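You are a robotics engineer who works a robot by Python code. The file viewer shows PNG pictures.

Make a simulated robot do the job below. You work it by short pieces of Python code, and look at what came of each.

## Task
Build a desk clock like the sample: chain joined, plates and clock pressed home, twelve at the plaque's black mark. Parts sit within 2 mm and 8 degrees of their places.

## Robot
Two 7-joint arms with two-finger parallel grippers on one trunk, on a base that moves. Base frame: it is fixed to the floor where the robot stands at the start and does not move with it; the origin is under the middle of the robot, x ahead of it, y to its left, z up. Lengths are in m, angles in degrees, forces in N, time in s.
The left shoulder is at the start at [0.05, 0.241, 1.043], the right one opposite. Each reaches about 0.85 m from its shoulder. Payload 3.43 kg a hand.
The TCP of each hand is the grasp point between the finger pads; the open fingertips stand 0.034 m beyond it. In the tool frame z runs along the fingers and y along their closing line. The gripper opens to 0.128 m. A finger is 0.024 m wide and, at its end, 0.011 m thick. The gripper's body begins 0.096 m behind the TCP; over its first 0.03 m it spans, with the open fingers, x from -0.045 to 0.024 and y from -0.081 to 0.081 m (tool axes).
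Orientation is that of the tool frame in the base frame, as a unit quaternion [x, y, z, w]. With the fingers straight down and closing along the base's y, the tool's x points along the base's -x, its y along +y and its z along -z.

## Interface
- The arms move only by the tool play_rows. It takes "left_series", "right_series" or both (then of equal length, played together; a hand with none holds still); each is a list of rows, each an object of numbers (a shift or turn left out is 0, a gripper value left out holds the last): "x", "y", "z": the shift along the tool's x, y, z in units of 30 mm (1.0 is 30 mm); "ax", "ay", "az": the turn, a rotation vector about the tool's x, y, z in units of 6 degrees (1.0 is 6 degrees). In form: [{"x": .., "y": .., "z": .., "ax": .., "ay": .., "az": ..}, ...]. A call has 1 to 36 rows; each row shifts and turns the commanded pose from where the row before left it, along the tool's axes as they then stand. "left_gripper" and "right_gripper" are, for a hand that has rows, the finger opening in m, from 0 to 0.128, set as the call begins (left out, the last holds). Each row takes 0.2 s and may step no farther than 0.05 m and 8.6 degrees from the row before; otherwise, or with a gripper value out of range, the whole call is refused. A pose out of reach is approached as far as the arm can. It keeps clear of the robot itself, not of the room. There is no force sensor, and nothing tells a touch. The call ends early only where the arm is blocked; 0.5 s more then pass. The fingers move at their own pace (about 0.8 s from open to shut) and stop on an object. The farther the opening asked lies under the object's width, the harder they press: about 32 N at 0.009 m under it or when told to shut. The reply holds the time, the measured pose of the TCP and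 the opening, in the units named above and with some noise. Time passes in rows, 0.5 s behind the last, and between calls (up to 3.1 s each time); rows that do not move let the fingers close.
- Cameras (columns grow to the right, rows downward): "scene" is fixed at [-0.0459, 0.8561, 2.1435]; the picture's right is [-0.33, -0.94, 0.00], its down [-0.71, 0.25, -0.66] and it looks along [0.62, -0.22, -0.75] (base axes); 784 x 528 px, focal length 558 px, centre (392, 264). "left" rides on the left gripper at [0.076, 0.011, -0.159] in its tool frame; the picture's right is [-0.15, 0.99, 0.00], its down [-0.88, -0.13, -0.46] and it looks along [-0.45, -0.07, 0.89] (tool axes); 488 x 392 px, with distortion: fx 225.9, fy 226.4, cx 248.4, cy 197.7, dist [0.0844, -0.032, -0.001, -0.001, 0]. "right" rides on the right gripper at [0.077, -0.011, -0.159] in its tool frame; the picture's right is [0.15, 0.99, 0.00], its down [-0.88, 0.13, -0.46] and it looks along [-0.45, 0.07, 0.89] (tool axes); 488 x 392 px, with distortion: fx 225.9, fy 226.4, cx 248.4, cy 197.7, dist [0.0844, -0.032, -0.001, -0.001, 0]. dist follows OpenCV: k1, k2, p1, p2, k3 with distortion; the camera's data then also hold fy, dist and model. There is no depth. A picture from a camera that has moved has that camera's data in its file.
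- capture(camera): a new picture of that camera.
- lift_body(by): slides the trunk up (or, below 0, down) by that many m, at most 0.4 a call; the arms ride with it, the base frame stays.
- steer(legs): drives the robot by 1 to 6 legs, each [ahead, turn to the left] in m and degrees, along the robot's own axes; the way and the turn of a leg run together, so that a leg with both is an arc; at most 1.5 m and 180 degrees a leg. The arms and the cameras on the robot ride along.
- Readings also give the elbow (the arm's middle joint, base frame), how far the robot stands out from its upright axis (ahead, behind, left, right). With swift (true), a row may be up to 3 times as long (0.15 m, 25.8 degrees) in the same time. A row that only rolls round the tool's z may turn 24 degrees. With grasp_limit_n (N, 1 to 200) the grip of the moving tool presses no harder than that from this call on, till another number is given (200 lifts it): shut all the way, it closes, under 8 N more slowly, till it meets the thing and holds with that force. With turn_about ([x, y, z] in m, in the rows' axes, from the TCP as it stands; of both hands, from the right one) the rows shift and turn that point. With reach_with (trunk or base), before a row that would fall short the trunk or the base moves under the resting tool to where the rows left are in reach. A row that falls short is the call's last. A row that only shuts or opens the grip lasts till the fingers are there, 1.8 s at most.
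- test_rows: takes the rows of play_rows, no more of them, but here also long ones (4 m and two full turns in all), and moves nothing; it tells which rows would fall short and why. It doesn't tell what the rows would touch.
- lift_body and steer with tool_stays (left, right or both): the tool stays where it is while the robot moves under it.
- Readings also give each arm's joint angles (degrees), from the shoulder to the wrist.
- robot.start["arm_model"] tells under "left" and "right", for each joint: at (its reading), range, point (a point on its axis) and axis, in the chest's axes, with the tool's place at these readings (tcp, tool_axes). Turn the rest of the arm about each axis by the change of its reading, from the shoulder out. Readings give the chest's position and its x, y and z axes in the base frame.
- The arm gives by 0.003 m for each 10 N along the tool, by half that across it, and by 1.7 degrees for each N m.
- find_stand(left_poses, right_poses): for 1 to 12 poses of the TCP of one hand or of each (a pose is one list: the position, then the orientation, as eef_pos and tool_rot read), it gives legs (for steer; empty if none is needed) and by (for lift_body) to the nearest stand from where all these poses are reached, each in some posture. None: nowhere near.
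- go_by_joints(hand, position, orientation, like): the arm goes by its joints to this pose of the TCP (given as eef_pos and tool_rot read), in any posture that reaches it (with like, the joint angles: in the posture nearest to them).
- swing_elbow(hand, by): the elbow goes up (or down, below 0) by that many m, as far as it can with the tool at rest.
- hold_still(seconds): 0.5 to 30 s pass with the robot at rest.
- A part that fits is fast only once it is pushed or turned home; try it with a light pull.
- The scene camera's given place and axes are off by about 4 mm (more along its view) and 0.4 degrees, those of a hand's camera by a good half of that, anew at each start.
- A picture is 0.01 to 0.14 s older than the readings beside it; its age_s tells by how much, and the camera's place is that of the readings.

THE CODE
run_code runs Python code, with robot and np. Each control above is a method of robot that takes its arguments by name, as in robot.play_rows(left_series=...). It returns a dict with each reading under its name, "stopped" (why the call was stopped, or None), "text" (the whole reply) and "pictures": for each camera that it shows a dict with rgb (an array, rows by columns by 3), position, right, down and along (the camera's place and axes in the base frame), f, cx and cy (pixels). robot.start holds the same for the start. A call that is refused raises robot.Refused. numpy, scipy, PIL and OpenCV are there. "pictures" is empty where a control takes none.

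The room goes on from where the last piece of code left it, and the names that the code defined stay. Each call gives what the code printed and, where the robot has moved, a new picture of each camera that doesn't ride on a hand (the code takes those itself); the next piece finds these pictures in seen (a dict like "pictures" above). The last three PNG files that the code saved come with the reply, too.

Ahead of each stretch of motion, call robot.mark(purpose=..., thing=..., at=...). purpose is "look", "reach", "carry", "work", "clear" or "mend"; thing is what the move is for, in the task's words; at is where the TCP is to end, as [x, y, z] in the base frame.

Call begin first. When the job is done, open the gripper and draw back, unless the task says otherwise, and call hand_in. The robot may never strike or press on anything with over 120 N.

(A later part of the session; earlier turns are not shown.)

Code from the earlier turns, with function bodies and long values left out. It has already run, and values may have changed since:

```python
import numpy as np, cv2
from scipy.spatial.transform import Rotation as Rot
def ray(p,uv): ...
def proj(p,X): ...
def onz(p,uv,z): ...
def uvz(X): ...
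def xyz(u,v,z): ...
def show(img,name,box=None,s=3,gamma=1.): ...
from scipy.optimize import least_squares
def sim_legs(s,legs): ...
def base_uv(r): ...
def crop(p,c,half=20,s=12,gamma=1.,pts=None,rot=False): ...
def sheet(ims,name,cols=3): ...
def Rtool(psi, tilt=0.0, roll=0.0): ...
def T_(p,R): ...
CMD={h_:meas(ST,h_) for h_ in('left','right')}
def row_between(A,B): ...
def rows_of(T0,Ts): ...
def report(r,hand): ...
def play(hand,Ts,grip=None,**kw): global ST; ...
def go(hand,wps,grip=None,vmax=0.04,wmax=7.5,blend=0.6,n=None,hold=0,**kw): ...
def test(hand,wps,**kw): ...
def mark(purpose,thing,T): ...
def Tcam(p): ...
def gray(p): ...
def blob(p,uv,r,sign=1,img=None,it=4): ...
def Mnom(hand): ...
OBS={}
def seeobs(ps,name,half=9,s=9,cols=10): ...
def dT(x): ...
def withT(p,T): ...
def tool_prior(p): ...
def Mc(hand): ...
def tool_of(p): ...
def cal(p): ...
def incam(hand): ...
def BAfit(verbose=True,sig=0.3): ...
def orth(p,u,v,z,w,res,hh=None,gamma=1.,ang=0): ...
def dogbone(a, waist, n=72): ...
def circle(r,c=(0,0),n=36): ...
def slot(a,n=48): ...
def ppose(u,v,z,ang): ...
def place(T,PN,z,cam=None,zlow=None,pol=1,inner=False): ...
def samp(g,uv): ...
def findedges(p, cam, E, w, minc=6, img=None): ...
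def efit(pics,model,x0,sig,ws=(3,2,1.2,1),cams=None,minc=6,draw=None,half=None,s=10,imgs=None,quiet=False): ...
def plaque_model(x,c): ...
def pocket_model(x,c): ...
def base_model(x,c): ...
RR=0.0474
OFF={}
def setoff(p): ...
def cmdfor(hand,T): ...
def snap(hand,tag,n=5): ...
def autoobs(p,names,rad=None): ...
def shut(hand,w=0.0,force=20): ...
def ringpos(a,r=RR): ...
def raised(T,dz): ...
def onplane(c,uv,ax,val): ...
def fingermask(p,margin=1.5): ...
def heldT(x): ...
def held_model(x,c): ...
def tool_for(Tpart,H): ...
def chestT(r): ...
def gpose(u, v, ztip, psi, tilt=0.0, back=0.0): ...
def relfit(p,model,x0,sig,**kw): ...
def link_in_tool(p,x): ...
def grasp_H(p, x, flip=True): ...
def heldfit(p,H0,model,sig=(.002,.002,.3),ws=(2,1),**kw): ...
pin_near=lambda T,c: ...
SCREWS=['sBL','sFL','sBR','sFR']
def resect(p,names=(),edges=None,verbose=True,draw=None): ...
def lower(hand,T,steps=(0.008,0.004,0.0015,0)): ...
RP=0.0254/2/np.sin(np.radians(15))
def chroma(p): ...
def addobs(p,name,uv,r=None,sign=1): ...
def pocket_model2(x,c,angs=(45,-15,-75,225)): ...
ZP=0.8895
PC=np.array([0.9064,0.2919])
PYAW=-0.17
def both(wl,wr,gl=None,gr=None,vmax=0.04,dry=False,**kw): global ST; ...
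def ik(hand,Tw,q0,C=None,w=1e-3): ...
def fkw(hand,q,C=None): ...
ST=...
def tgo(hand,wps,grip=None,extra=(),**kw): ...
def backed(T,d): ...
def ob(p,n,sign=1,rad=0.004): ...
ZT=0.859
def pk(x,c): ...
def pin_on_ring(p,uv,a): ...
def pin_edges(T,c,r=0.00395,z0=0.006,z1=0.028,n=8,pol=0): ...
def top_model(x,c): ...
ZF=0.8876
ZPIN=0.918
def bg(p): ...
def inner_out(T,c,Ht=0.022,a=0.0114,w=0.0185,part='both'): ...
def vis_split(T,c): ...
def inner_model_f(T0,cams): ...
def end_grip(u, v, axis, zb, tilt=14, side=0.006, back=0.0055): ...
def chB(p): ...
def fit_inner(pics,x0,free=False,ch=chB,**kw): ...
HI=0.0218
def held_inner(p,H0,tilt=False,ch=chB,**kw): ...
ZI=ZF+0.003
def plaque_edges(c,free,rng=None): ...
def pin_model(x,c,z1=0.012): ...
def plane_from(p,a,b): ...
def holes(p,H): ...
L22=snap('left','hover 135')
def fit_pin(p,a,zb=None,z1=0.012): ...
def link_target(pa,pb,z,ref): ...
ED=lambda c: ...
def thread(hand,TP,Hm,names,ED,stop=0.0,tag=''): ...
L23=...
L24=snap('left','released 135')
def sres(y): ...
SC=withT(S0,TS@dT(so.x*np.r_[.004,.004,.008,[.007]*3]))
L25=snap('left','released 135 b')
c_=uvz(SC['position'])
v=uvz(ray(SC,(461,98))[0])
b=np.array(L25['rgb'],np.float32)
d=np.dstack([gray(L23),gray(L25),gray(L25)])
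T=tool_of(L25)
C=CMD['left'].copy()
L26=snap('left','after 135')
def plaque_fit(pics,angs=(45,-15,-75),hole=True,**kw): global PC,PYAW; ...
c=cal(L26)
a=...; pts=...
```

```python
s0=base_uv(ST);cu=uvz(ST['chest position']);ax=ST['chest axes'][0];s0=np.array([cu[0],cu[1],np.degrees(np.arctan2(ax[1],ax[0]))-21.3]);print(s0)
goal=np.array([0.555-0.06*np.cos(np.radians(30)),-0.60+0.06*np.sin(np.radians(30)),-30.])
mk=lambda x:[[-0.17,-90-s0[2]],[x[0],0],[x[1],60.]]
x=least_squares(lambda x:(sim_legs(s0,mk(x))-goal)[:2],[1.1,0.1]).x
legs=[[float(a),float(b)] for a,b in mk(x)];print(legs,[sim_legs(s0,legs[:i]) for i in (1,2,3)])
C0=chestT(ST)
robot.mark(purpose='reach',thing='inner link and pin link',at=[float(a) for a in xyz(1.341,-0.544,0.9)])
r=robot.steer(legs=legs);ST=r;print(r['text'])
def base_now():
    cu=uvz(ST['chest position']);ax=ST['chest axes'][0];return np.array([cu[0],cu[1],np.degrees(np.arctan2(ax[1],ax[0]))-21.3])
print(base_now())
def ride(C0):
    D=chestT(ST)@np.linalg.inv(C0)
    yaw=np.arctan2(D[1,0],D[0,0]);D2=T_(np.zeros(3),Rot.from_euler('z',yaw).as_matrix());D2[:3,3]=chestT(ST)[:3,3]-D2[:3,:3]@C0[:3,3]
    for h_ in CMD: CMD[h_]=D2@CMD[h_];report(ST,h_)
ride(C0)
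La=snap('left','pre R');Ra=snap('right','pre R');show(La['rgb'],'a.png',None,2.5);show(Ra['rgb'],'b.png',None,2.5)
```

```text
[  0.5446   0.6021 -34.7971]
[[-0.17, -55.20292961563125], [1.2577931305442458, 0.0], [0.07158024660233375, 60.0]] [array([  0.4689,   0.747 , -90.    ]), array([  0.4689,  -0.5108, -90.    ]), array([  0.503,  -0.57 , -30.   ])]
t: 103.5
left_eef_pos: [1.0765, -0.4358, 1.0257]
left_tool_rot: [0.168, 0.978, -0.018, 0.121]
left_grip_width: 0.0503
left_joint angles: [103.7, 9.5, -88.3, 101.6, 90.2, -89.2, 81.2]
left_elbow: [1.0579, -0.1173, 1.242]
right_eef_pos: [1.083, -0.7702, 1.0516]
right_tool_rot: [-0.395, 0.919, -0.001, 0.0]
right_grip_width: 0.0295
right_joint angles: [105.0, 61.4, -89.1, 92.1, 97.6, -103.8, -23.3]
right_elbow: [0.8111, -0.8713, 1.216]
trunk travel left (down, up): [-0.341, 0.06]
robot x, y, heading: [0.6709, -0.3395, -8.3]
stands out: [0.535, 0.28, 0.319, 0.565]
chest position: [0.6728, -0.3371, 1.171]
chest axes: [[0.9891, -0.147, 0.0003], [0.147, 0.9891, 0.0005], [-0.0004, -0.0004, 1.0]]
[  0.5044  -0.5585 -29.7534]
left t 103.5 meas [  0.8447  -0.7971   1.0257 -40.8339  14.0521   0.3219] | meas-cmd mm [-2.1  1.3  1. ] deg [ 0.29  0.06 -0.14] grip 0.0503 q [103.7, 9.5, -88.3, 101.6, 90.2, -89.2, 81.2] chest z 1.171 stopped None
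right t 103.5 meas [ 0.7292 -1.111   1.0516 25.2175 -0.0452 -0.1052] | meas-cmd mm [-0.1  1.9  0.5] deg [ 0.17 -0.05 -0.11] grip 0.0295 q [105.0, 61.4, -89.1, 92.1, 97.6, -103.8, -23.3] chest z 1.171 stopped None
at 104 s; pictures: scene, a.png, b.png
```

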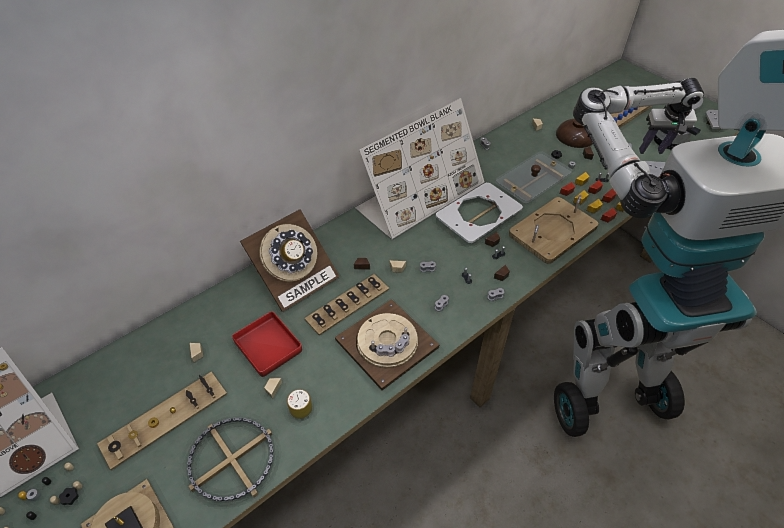

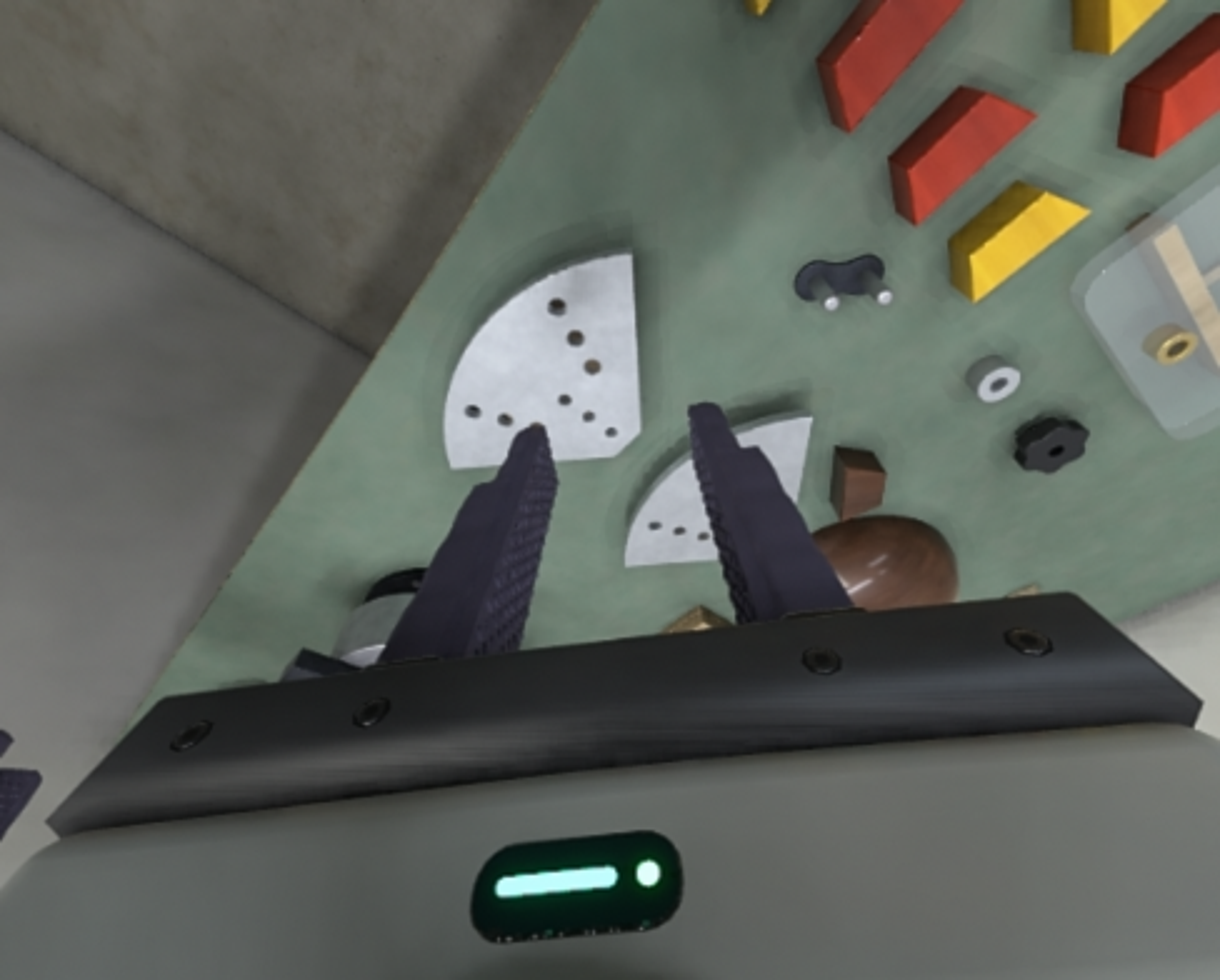

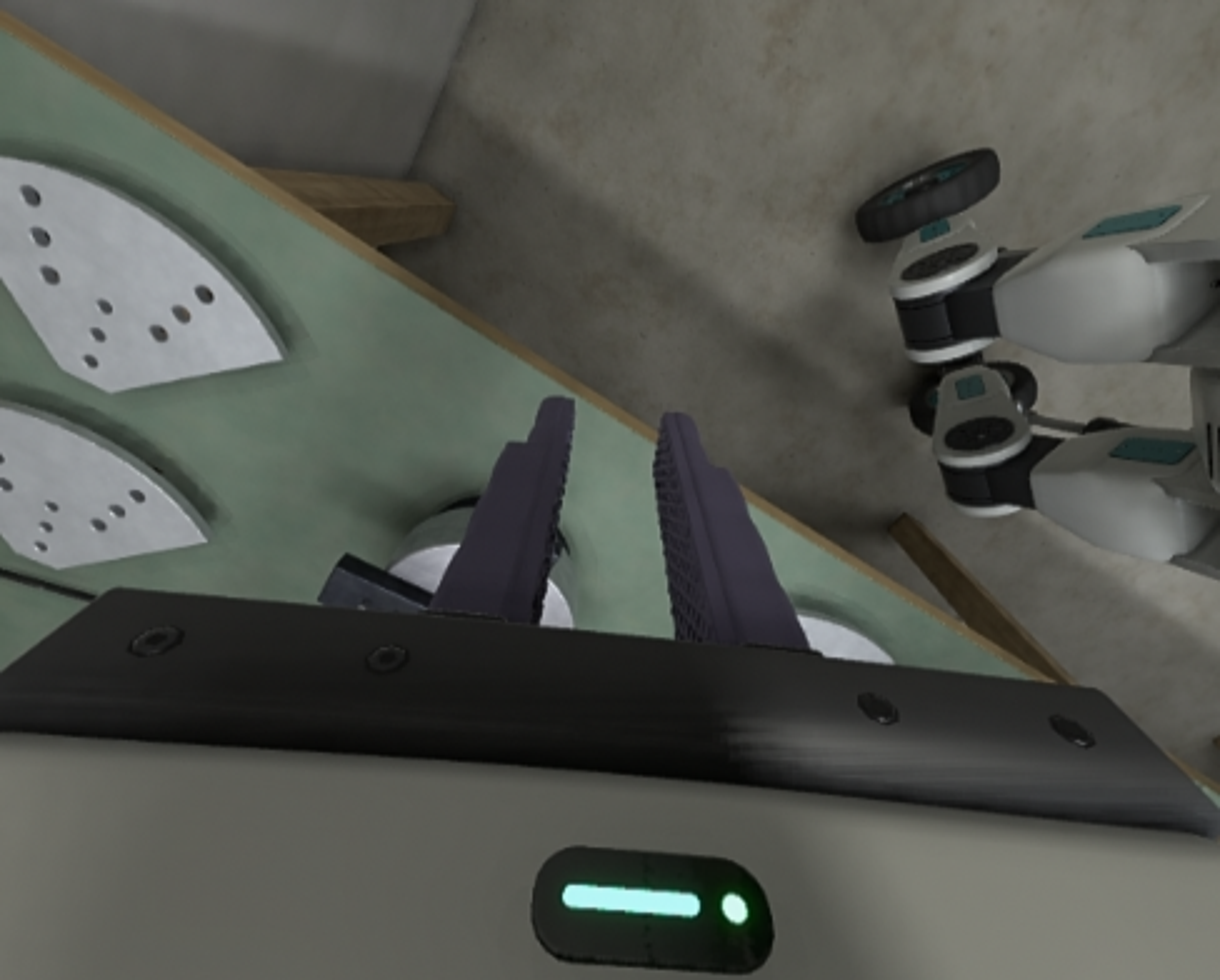

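```python
x6=efit([La],base_model,[0.9398,-0.7146,ZT,46.4,0.0101,0.016,0.0025],[.005,.005,1e-5,4,.001,.001,1e-5],ws=(6,4,2,1.2,1))
C0=chestT(ST);r=robot.steer(legs=[[0.06,0]]);ST=r;print(base_now());ride(C0)
def cross_grip(u,v,axis,zb,tilt=0.,depth=0.016):
    # pads across both lobes, centred on the top plate; fingertips 'depth' under the link's top
    R=Rtool(axis,tilt);return T_(xyz(u,v,zb+HI-0.0016)-R[:,2]*(0.034-depth+0.0016),R)
GI6=cross_grip(1.341,-0.544,-13,ZT,16,0.014)
GP6=gpose(x6[0],x6[1],ZT+0.012,x6[3])
wl=[gpose(1.05,-0.62,1.02,-25,16),backed(GI6,0.11),backed(GI6,0.04)]
wr=[gpose(0.82,-0.9,1.01,35),raised(GP6,0.09),raised(GP6,0.04)]
both(wl+[GI6],wr+[GP6],dry=True)
```

```text
fit [ 0.9362 -0.7164  0.859  45.5055  0.0102  0.0157  0.0025] sd [0.0001 0.0001 0.     0.3184 0.0001 0.0003 0.    ] n 62 med px 0.06
[  0.5577  -0.5887 -29.7591]
left t 104.9 meas [  0.8969  -0.8261   1.0262 -40.8339  14.0521   0.3219] | meas-cmd mm [-3.1  2.5  1.7] deg [ 0.29  0.06 -0.14] grip 0.0503 q [103.7, 9.5, -88.3, 101.6, 90.2, -89.2, 81.2] chest z 1.1708 stopped None
right t 104.9 meas [ 0.7812 -1.1402  1.0524 25.2175 -0.0452 -0.1052] | meas-cmd mm [-1.4  2.9  1.5] deg [ 0.18 -0.05 -0.11] grip 0.0295 q [105.0, 61.4, -89.1, 92.1, 97.7, -103.7, -23.3] chest z 1.1708 stopped None
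18 every row is in reach
at 105 s; pictures: scene
```

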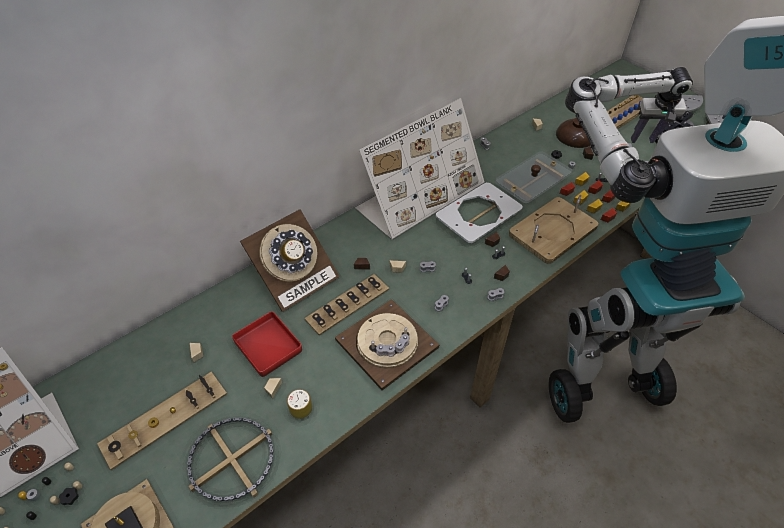

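```python
mark('reach','inner link and pin link',GI6)
both(wl,wr,gl=0.04,gr=0.026)
La=snap('left','above i6');Ra=snap('right','above p6');show(np.hstack([La['rgb'],Ra['rgb']]),'a.png',None,1.8)
xi=fit_inner([La],[1.341,-0.544,-13],ws=(6,4,3,2,1.5),draw='b.png',half=35,s=14);setoff(La)
x6=efit([Ra],base_model,[*x6[:2],ZT,x6[3],0.0101,0.016,0.0025],[.005,.005,1e-5,4,.001,.001,1e-5],ws=(4,2,1.2,1),draw='c.png',half=35,s=14);setoff(Ra)
```

```text
17 every row is in reach
left t 108.8 meas [  1.321   -0.5377   0.9352 -12.9794  15.9106   0.111 ] | meas-cmd mm [-3.4  2.5 -3.2] deg [ 0.02 -0.09  0.11] grip 0.04 q [89.8, 46.3, -91.5, 59.0, 82.6, -74.7, 30.8] chest z 1.1727 stopped None
   ["left joints allow a turn about the tool's z of: [200.0, -140.0]", "right joints allow a turn about the tool's z of: [160.0, -180.0]"]
right t 108.8 meas [ 0.932  -0.7129  0.9437 45.8567 -0.349  -0.3185] | meas-cmd mm [-4.2  3.4 -1.3] deg [ 0.35 -0.35 -0.32] grip 0.0256 q [95.9, -0.4, -94.9, 88.5, 95.8, -85.6, 12.6] chest z 1.1727 stopped None
   ["left joints allow a turn about the tool's z of: [200.0, -140.0]", "right joints allow a turn about the tool's z of: [160.0, -180.0]"]
fit [  1.338   -0.5453 -14.1848   0.0218   0.0113   0.0191] sd [0.0001 0.0001 0.2879 0.     0.0001 0.0003] n 77 med px 0.14
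off [-2.71  2.9  -2.6 ] [0.14 0.05 0.07]
fit [ 0.9358 -0.7163  0.859  45.6771  0.0103  0.0162  0.0025] sd [0.0001 0.0001 0.     0.3601 0.0001 0.0003 0.    ] n 55 med px 0.11
off [-4.15  3.   -1.38] [-0.37  0.08  0.51]
at 109 s; pictures: scene, a.png, b.png, c.png
```

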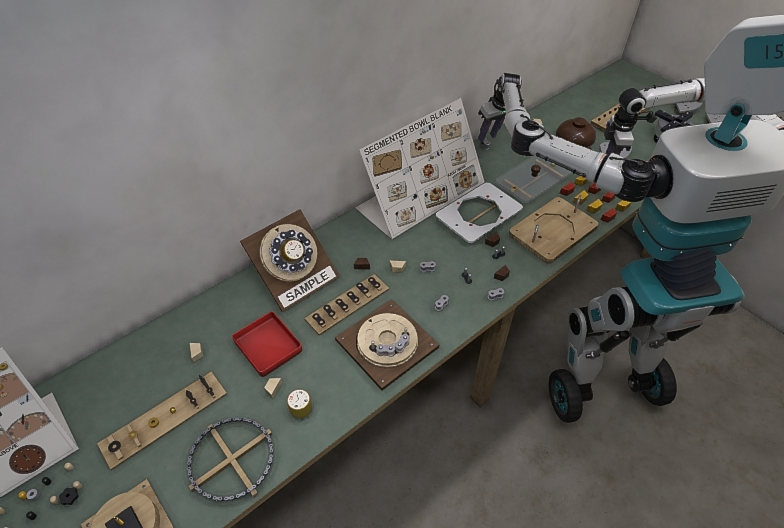

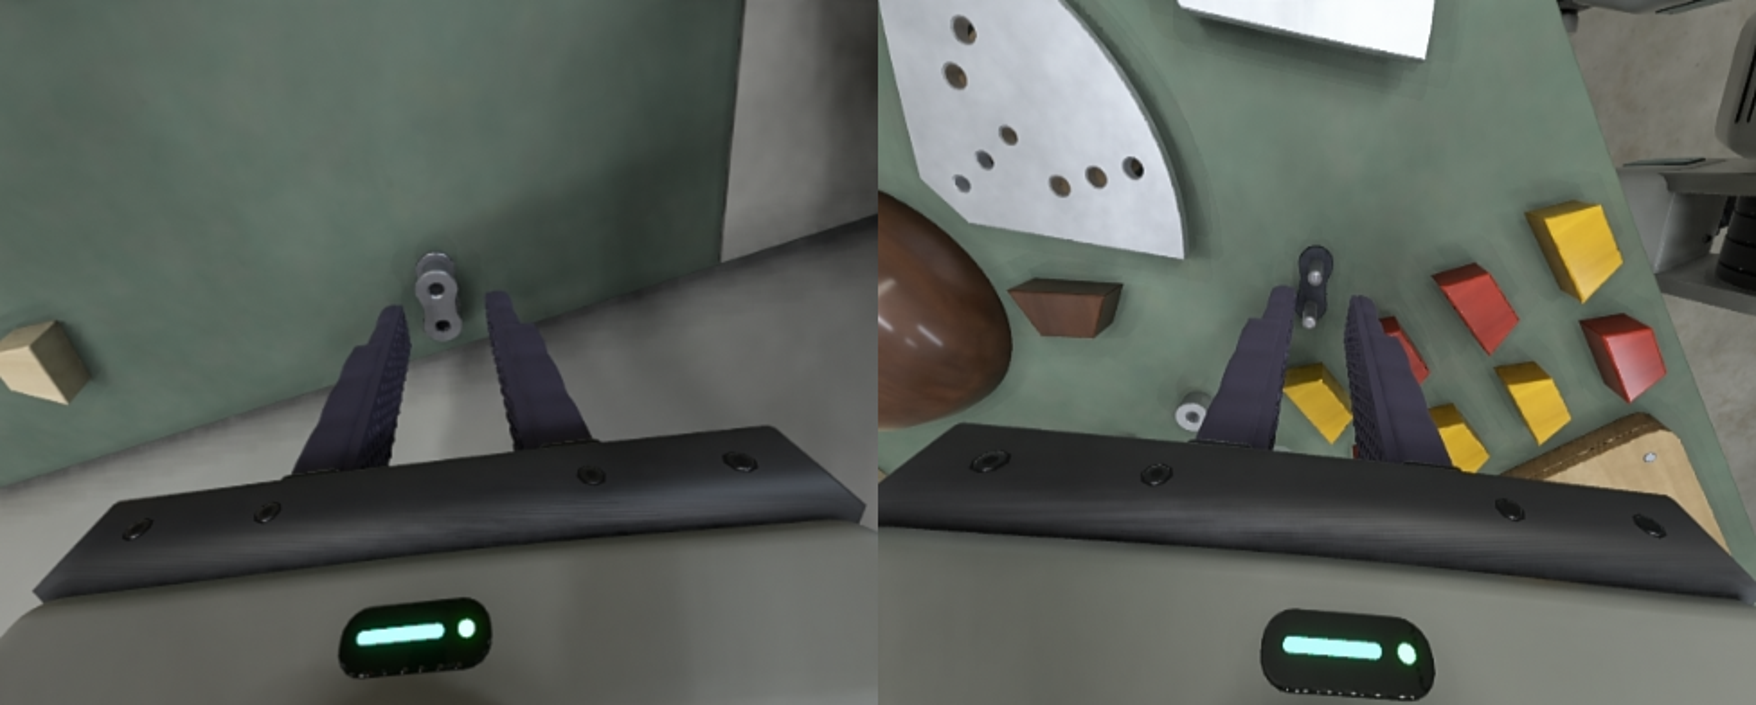

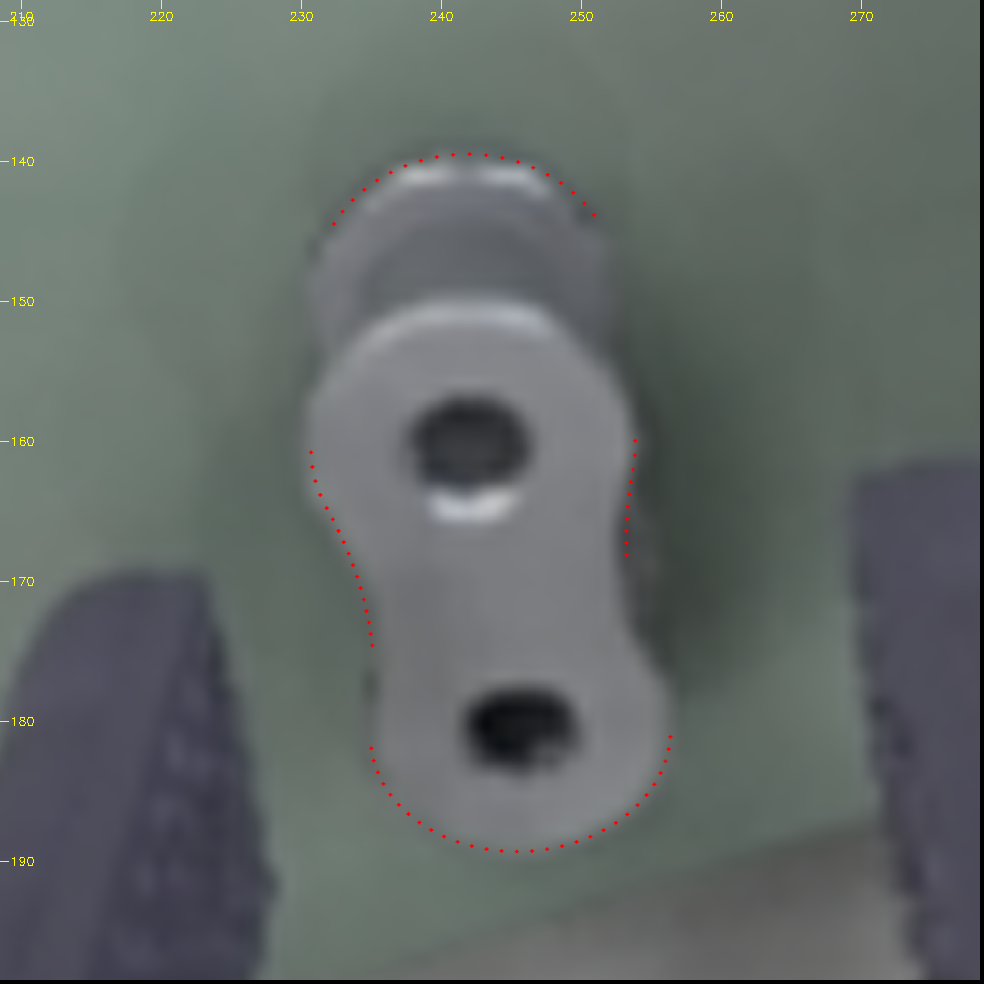

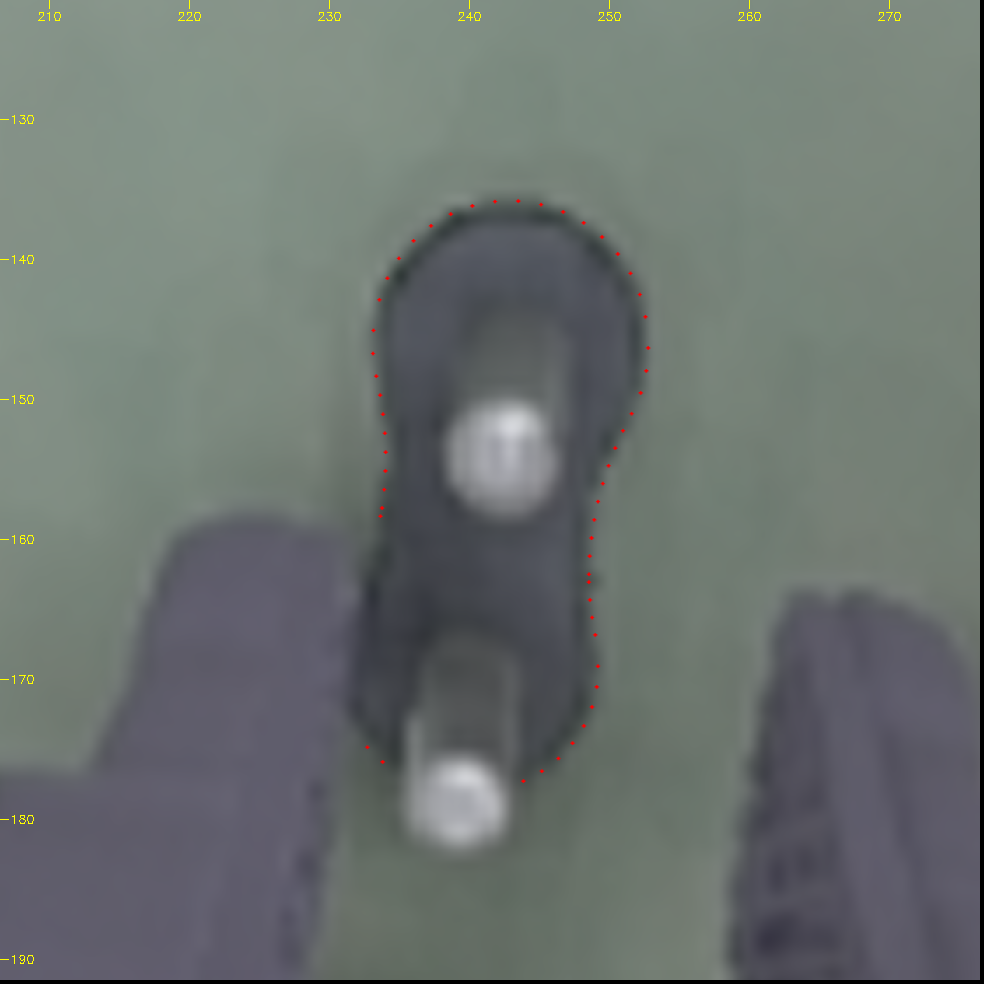

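```python
def resync(hand,rot=False):
    t,w=OFF[hand];CMD[hand]=CMD[hand].copy();CMD[hand][:3,3]+=t
    if rot: CMD[hand][:3,:3]=Rot.from_rotvec([0,0,w[2]]).as_matrix()@CMD[hand][:3,:3];w=w*[1,1,0]
    OFF[hand]=(np.zeros(3),w)
resync('left');resync('right',True)
GI6=cross_grip(xi[0],xi[1],xi[2],ZT,16,0.014)
GP6=gpose(x6[0],x6[1],ZT+0.012,x6[3])
cl=cmdfor('left',GI6);cr=cmdfor('right',GP6)
both([backed(cl,0.022),cl],[raised(cr,0.022),cr],vmax=0.016)
La=snap('left','at i6');Ra=snap('right','at p6')
xi=fit_inner([La],xi,ws=(3,2,1.5),draw='b.png',half=35,s=12)
x6=efit([Ra],base_model,[*x6[:2],ZT,x6[3],0.0101,0.016,0.0025],[.003,.003,1e-5,4,.001,.001,1e-5],ws=(3,2,1.2,1),draw='c.png',half=35,s=12)
HL0=np.linalg.inv(tool_of(La))@ppose(xi[0],xi[1],ZT,xi[2]+180);print((HL0@[0,0,HI-0.0016,1])[:3]*1000,HL0[:3,0])
HR0=grasp_H(Ra,x6);print((HR0@[0,0,0.02,1])[:3]*1000,HR0[:3,0])
```

```text
4 every row is in reach
left t 110.0 meas [  1.3315  -0.5442   0.9003 -13.9822  15.7608  -0.2032] | meas-cmd mm [-0.8 -0.4  0.3] deg [ 0.24 -0.32 -0.08] grip 0.04 q [85.6, 42.8, -90.7, 52.6, 82.9, -70.9, 26.9] chest z 1.1727 stopped None
   ["left joints allow a turn about the tool's z of: [200.0, -140.0]", "right joints allow a turn about the tool's z of: [160.0, -180.0]"]
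right t 110.0 meas [ 0.9362 -0.7168  0.9052 45.5406  0.2237 -0.2849] | meas-cmd mm [ 0.3 -0.5  0.2] deg [-0.14 -0.1  -0.48] grip 0.0256 q [91.9, -0.2, -97.7, 88.0, 91.9, -82.2, 12.6] chest z 1.1727 stopped None
   ["left joints allow a turn about the tool's z of: [200.0, -140.0]", "right joints allow a turn about the tool's z of: [160.0, -180.0]"]
fit [  1.3378  -0.5453 -14.0283   0.0218   0.0112   0.0194] sd [0.0001 0.0001 0.2679 0.     0.     0.0003] n 75 med px 0.17
fit [ 0.9357 -0.716   0.859  45.9715  0.0102  0.0161  0.0025] sd [0.0001 0.0001 0.     0.2605 0.0001 0.0002 0.    ] n 68 med px 0.09
[-0.4787  0.7823 22.3537] [ 0.9626 -0.0004 -0.271 ]
[-0.4257  0.4019 26.3125] [ 1.     -0.0084 -0.0045]
at 110 s; pictures: scene, b.png, c.png
```

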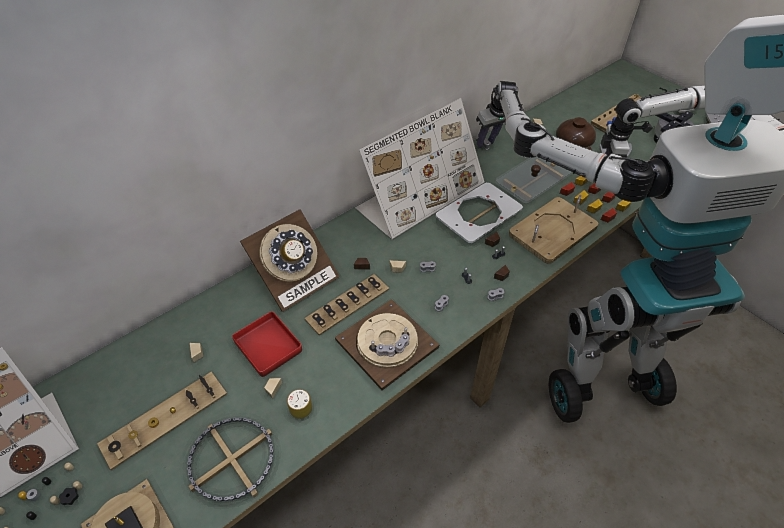

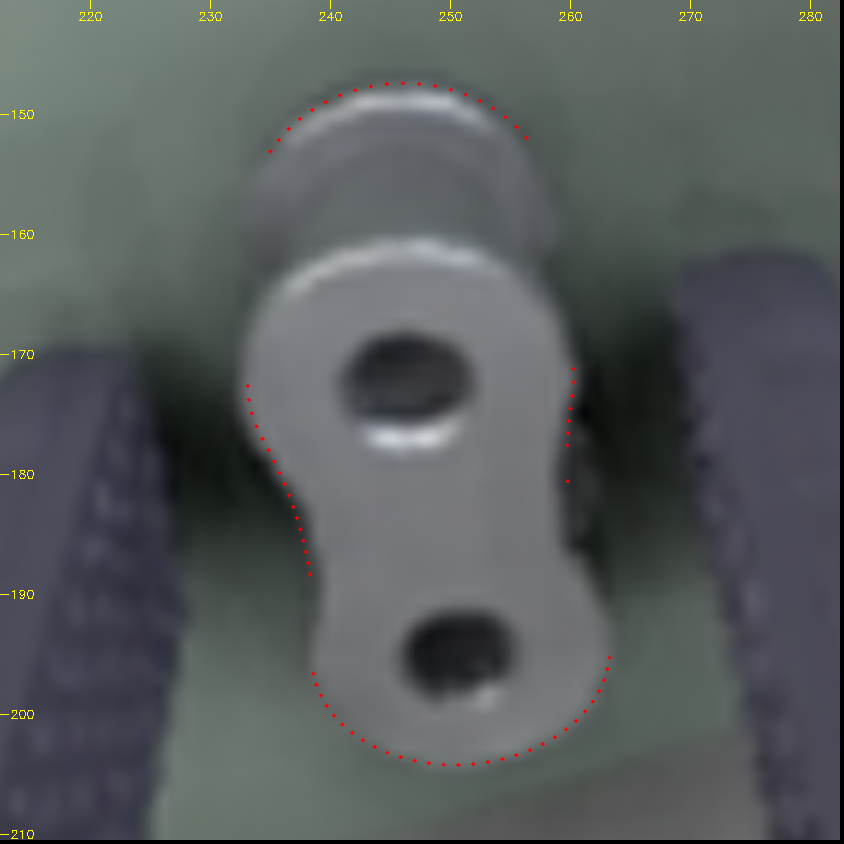

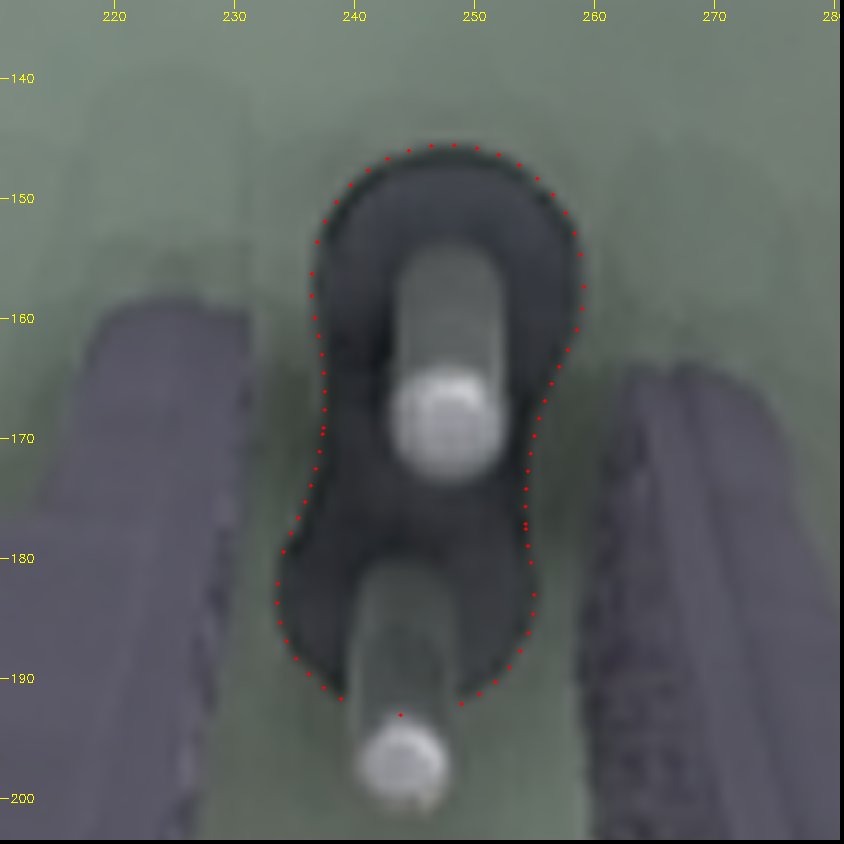

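```python
z0=dict(x=0.,y=0.,z=0.,ax=0.,ay=0.,az=0.)
r=robot.play_rows(left_series=[z0],right_series=[z0],left_gripper=0.,right_gripper=0.,grasp_limit_n=18);ST=r;report(r,'left');report(r,'right')
La=snap('left','hold i6');Ra=snap('right','hold p6');Lh6=La;Rh6=Ra
HL=held_inner(La,HL0,False,draw='b.png',half=35,s=12);HR=heldfit(Ra,HR0,pin_near);hL0=holes(La,HL);print(hL0)
assert 0.019<ST['left_grip_width']<0.025 and 0.005<ST['right_grip_width']<0.009
mark('carry','pin link and inner link',xyz(*ringpos(-15),0.935))
cl=gpose(1.01,-0.47,1.04,-45,16);cr=gpose(0.83,-0.80,1.02,45)
both([raised(backed(CMD['left'],0.05),0.05),gpose(1.2,-0.52,1.02,-25,16),cl],[raised(CMD['right'],0.07),cr])
La=snap('left','carry i6');Ra=snap('right','carry p6');print(holes(La,HL));heldfit(Ra,HR,pin_near)
```

```text
left t 111.6 meas [  1.3308  -0.5447   0.9015 -14.0568  15.9899  -0.4387] | meas-cmd mm [-1.4 -0.9  1.5] deg [ 0.16 -0.09 -0.31] grip 0.023 q [85.6, 43.2, -90.7, 53.2, 82.7, -70.6, 27.2] chest z 1.1727 stopped None
   ["left joints allow a turn about the tool's z of: [200.0, -140.0]", "right joints allow a turn about the tool's z of: [160.0, -180.0]"]
right t 111.6 meas [ 0.9363 -0.7169  0.9053 45.5391  0.348   0.3193] | meas-cmd mm [ 0.4 -0.5  0.3] deg [-0.14  0.03  0.12] grip 0.0066 q [91.7, -0.1, -97.5, 87.5, 92.3, -82.3, 12.1] chest z 1.1727 stopped None
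   ["left joints allow a turn about the tool's z of: [200.0, -140.0]", "right joints allow a turn about the tool's z of: [160.0, -180.0]"]
fit [0.0007 0.0004 0.263  0.    ] sd [0.0001 0.0001 0.3996 0.001 ] n 42 med px 0.22
fit [-0.0001  0.0003  0.0017] sd [0.0001 0.0001 0.2999] n 44 med px 0.06
[[249.7643 194.5092]
 [245.8395 171.605 ]]
13 every row is in reach
left t 114.7 meas [  1.0013  -0.4647   1.0749 -44.7135  15.8471  -0.003 ] | meas-cmd mm [-2.1 -1.3  2.2] deg [ 0.29 -0.15 -0.  ] grip 0.023 q [106.2, 88.4, -74.6, 135.4, 104.4, -98.4, 34.3] chest z 1.173 stopped None
   ["left joints allow a turn about the tool's z of: [200.0, -130.0]", "right joints allow a turn about the tool's z of: [190.0, -190.0]"]
right t 114.7 meas [ 0.8292 -0.7996  1.055  44.8724 -0.2211 -0.1294] | meas-cmd mm [-0.8  0.4  1. ] deg [-0.13 -0.22 -0.13] grip 0.0065 q [105.5, 23.1, -83.2, 113.0, 108.2, -96.3, 17.0] chest z 1.173 stopped None
   ["left joints allow a turn about the tool's z of: [200.0, -130.0]", "right joints allow a turn about the tool's z of: [190.0, -190.0]"]
[[249.8336 194.353 ]
 [245.869  171.8286]]
fit [-0.0002 -0.     -0.0001] sd [0.0001 0.0001 0.2998] n 44 med px 0.07
at 115 s; pictures: scene, b.png
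```

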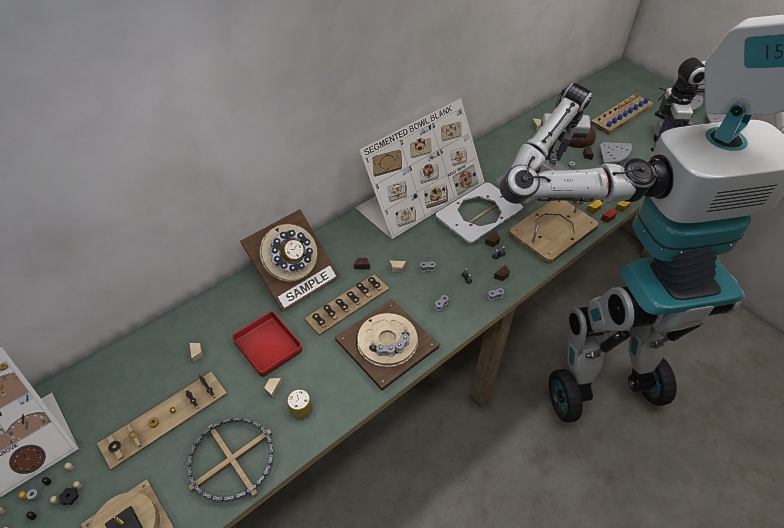

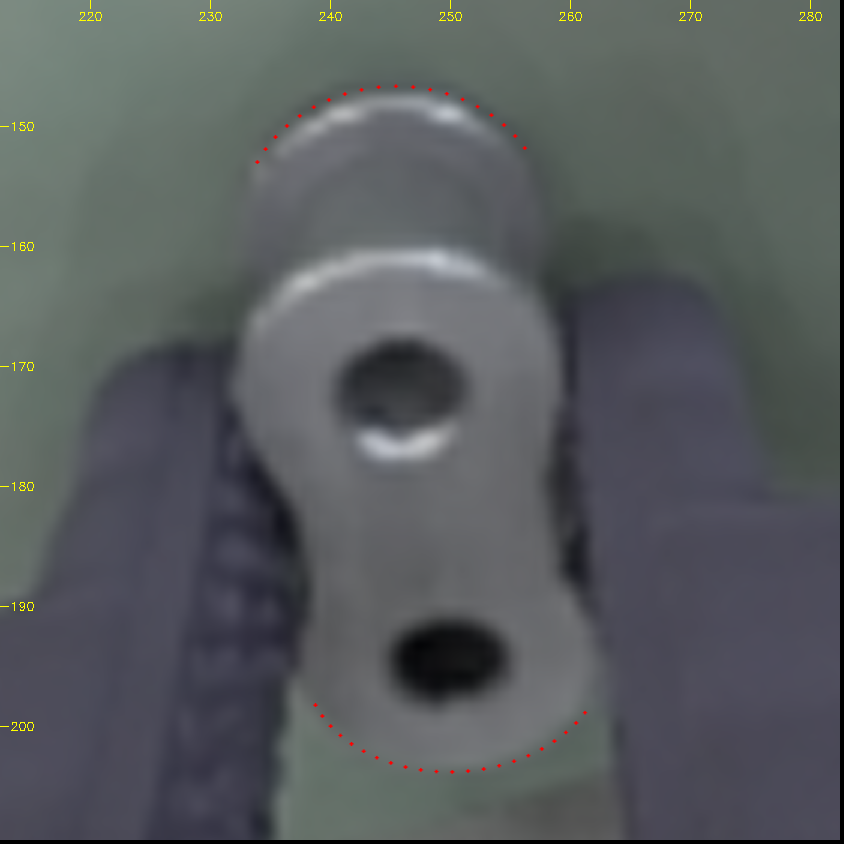

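```python
s0=base_now();goal=np.array([0.54,0.24,0.])
mk=lambda x:[[-0.18,-90-s0[2]],[x[0],0],[x[1],90.]]
x=least_squares(lambda x:(sim_legs(s0,mk(x))-goal)[:2],[-0.7,0.1]).x
legs=[[float(a),float(b)] for a,b in mk(x)];print(legs,[sim_legs(s0,legs[:i]) for i in (1,2,3)])
C0=chestT(ST);r=robot.steer(legs=legs);ST=r;print(r['text'].split('\n')[-1],base_now());ride(C0)
La=snap('left','at A');Ra=snap('right','at A');print(holes(La,HL));heldfit(Ra,HR,pin_near)
show(La['rgb'],'a.png',None,2.5);show(Ra['rgb'],'b.png',None,3)
```

```text
[[-0.18, -60.240913219196614], [-0.7500373578885786, 0.0], [0.10857339969247383, 90.0]] [array([  0.4709,  -0.4409, -90.    ]), array([  0.4709,   0.3091, -90.    ]), array([0.54, 0.24, 0.  ])]
chest axes: [[0.9347, 0.3554, 0.0], [-0.3554, 0.9347, 0.0001], [0.0001, -0.0001, 1.0]] [ 0.5443  0.2395 -0.4817]
left t 125.2 meas [  0.8698   0.5655   1.0749 -15.227   15.8674  -0.3836] | meas-cmd mm [-2.  -2.4  2.1] deg [ 0.5  -0.13 -0.38] grip 0.023 q [106.0, 88.7, -74.4, 135.3, 104.6, -98.1, 34.0] chest z 1.1731 stopped None
right t 125.2 meas [ 0.8852  0.1879  1.0541 74.0522 -0.0923 -0.2392] | meas-cmd mm [-0.  -1.5  0. ] deg [-0.23 -0.09 -0.24] grip 0.0065 q [105.4, 23.2, -83.2, 113.2, 108.1, -96.3, 17.0] chest z 1.1731 stopped None
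[[249.7148 194.4533]
 [245.8677 172.0741]]
fit [-0.0002 -0.     -0.0002] sd [0.0001 0.0001 0.2998] n 44 med px 0.12
at 125 s; pictures: scene, a.png, b.png
```

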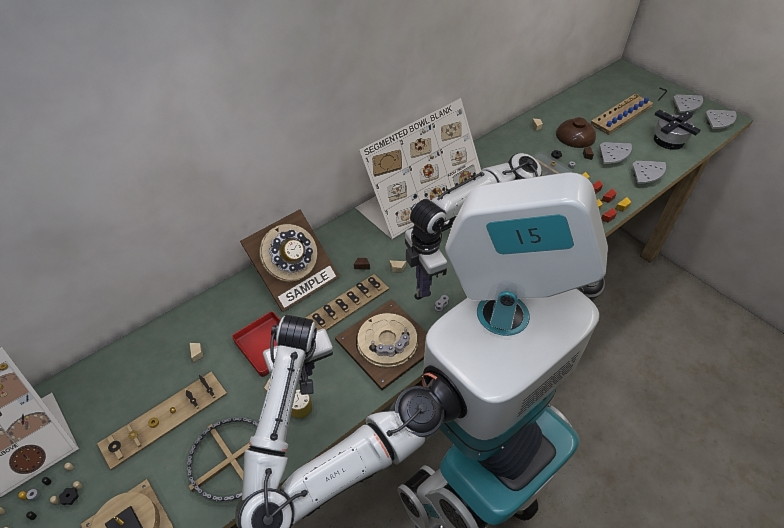

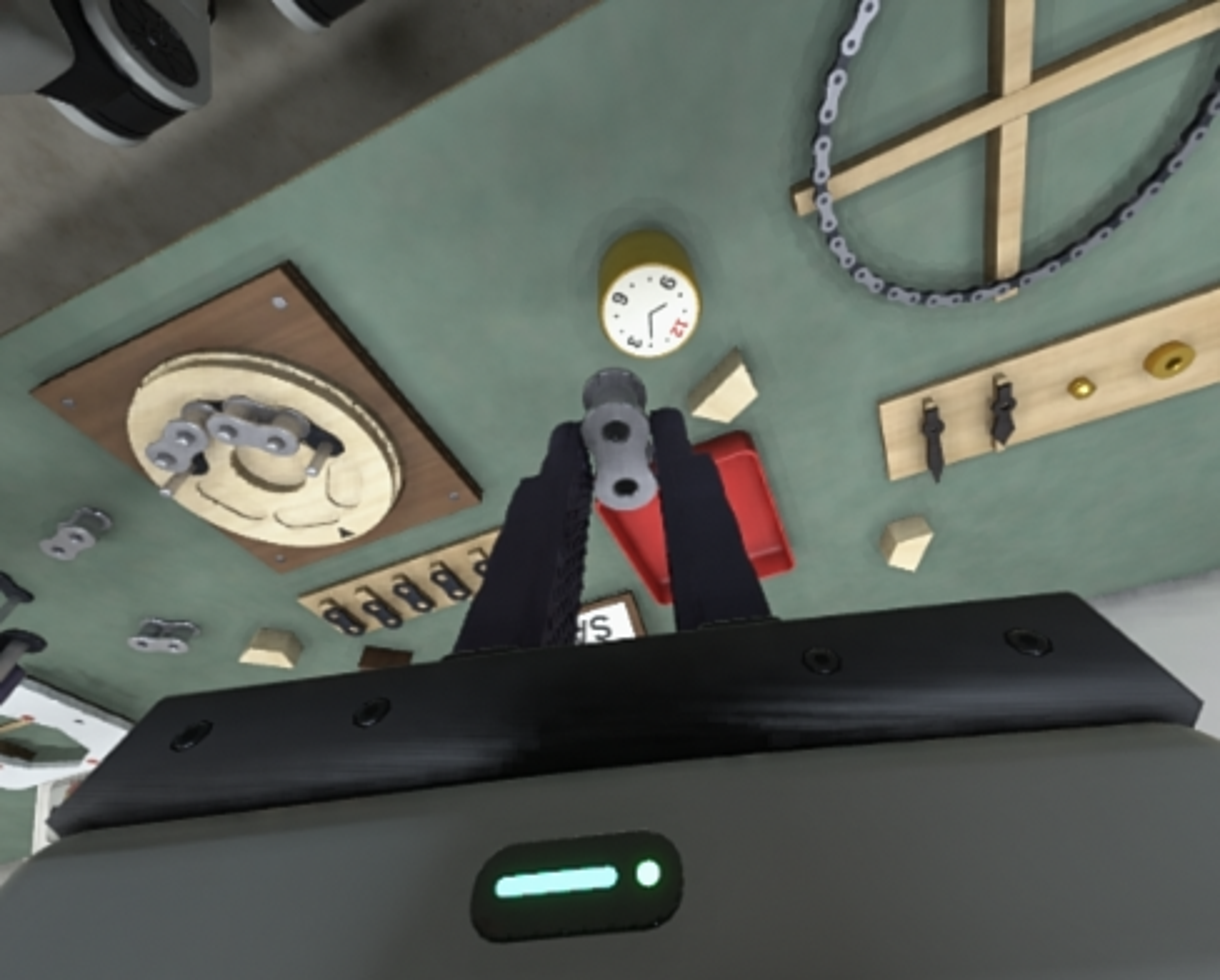

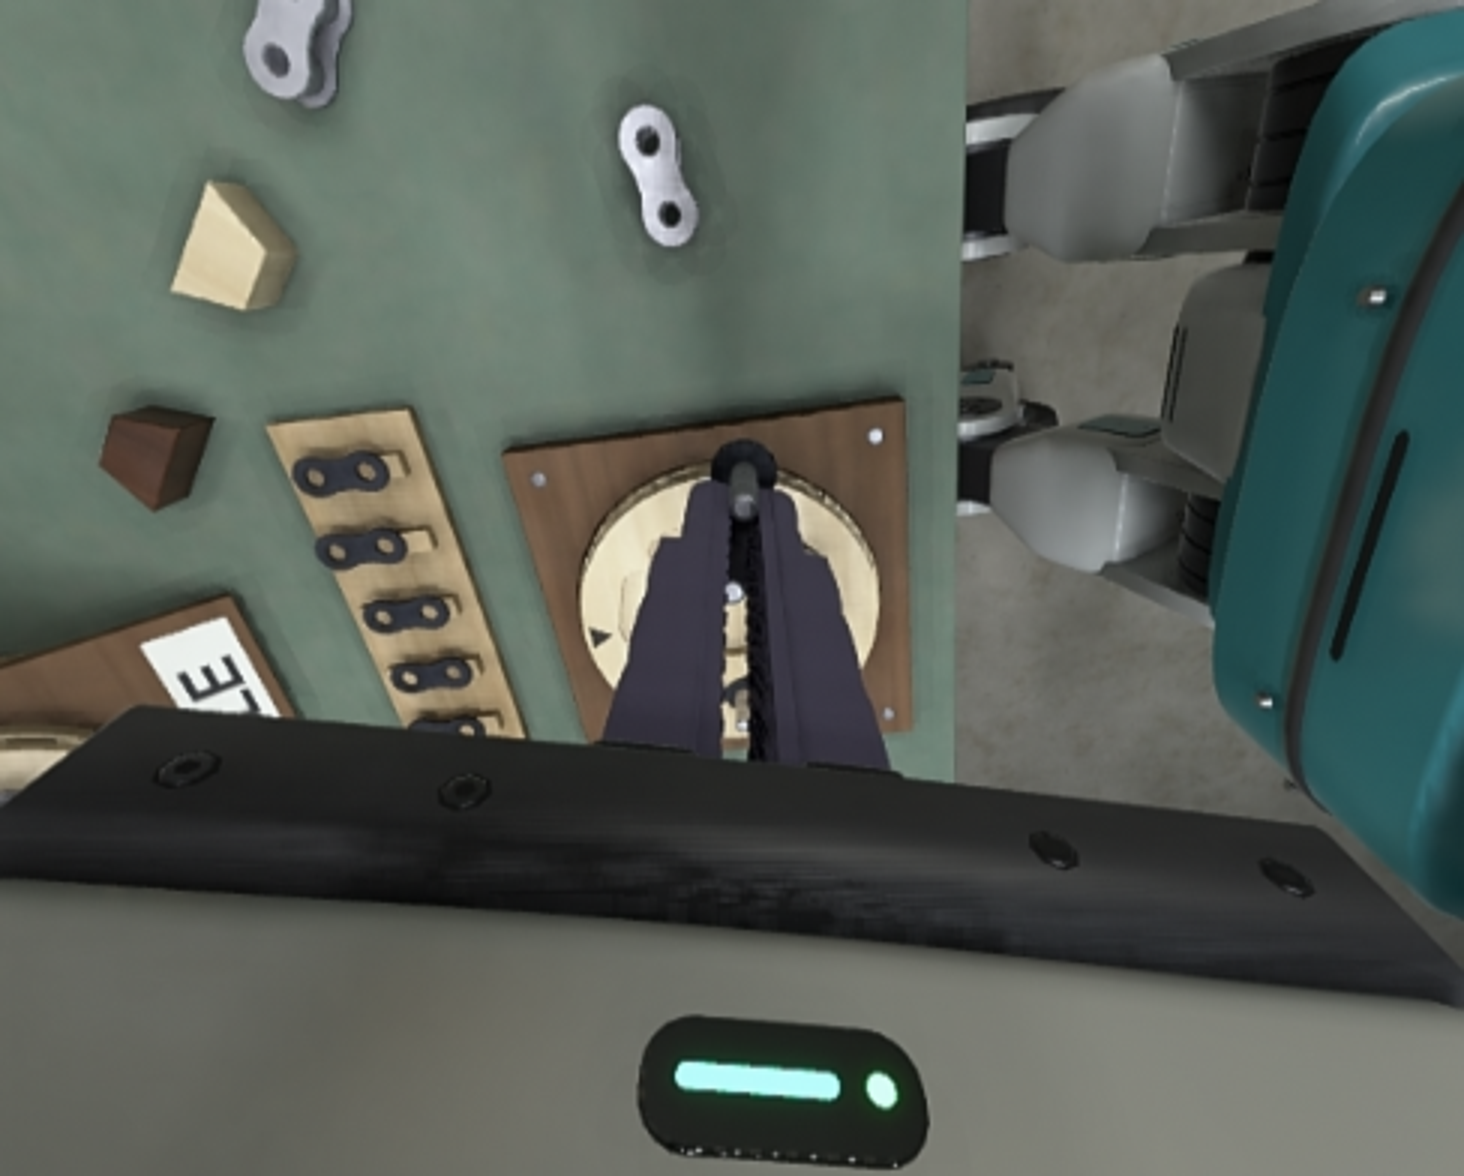

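```python
PC=np.array([0.9058,0.2912]);PYAW=1.0
resect(Ra,['sFL','sFR','sBR']);setoff(Ra);resync('right',True)
resect(La,SCREWS);setoff(La);resync('left',True);LA0=La;RA0=Ra
def pin_hover(hand,a,psi,H,pre=(),gap=0.011):
    TP=ppose(*ringpos(a),ZF,psi+PYAW+180);tg=tool_for(TP,H);mark('carry','pin link',tg)
    tgo(hand,list(pre)+[raised(tg,0.045),raised(tg,gap+0.002)],extra=[tg],vmax=0.035)
    return snap(hand,'hover %d'%a)
p=pin_hover('right',-15,75,HR)
resect(p,SCREWS);xq=plaque_fit([p],(45,-75),draw='a.png');H2=heldfit(p,HR,pin_near,draw='b.png',half=30,s=14)
```

```text
resect [-1.1 -0.2 -0.2  0.  -0.3 -0.1] pts ['sFL', 'sFR', 'sBR'] [ 0.   0.1 -0.1 -0.  -0.   0.1] 
off [ 0.88 -0.77  0.07] [-0.37 -0.1  -0.07]
resect [-0.1 -0.2 -0.5  0.3 -0.3 -0.1] pts ['sBL', 'sFL', 'sBR', 'sFR'] [ 0.   0.7 -0.1 -0.3  0.2  0.7 -0.1 -0.1] 
off [-1.03 -2.7   2.66] [-0.27  0.15  0.36]
7 every row is in reach
right t 127.1 meas [ 0.9525  0.2779  0.9459 75.5948 -0.0097 -0.1618] | meas-cmd mm [ 0.9 -1.3 -1. ] deg [ 0.08 -0.27 -0.01] grip 0.0065 q [94.2, 6.1, -93.3, 91.0, 94.0, -87.1, 8.7] chest z 1.1748 stopped None
   ["right joints allow a turn about the tool's z of: [160.0, -180.0]"]
resect [-0.3  0.2 -0.5 -0.2  0.   0. ] pts ['sFL', 'sBR', 'sFR'] [-0.1  0.1 -0.   0.1  0.1 -0.1] 
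fit [0.9052 0.291  0.6417] sd [0.0001 0.     0.1082] n 197 med px 0.21
fit [-0.0004 -0.0004 -0.0021] sd [0.0001 0.0001 0.2999] n 36 med px 0.14
at 127 s; pictures: scene, a.png, b.png
```

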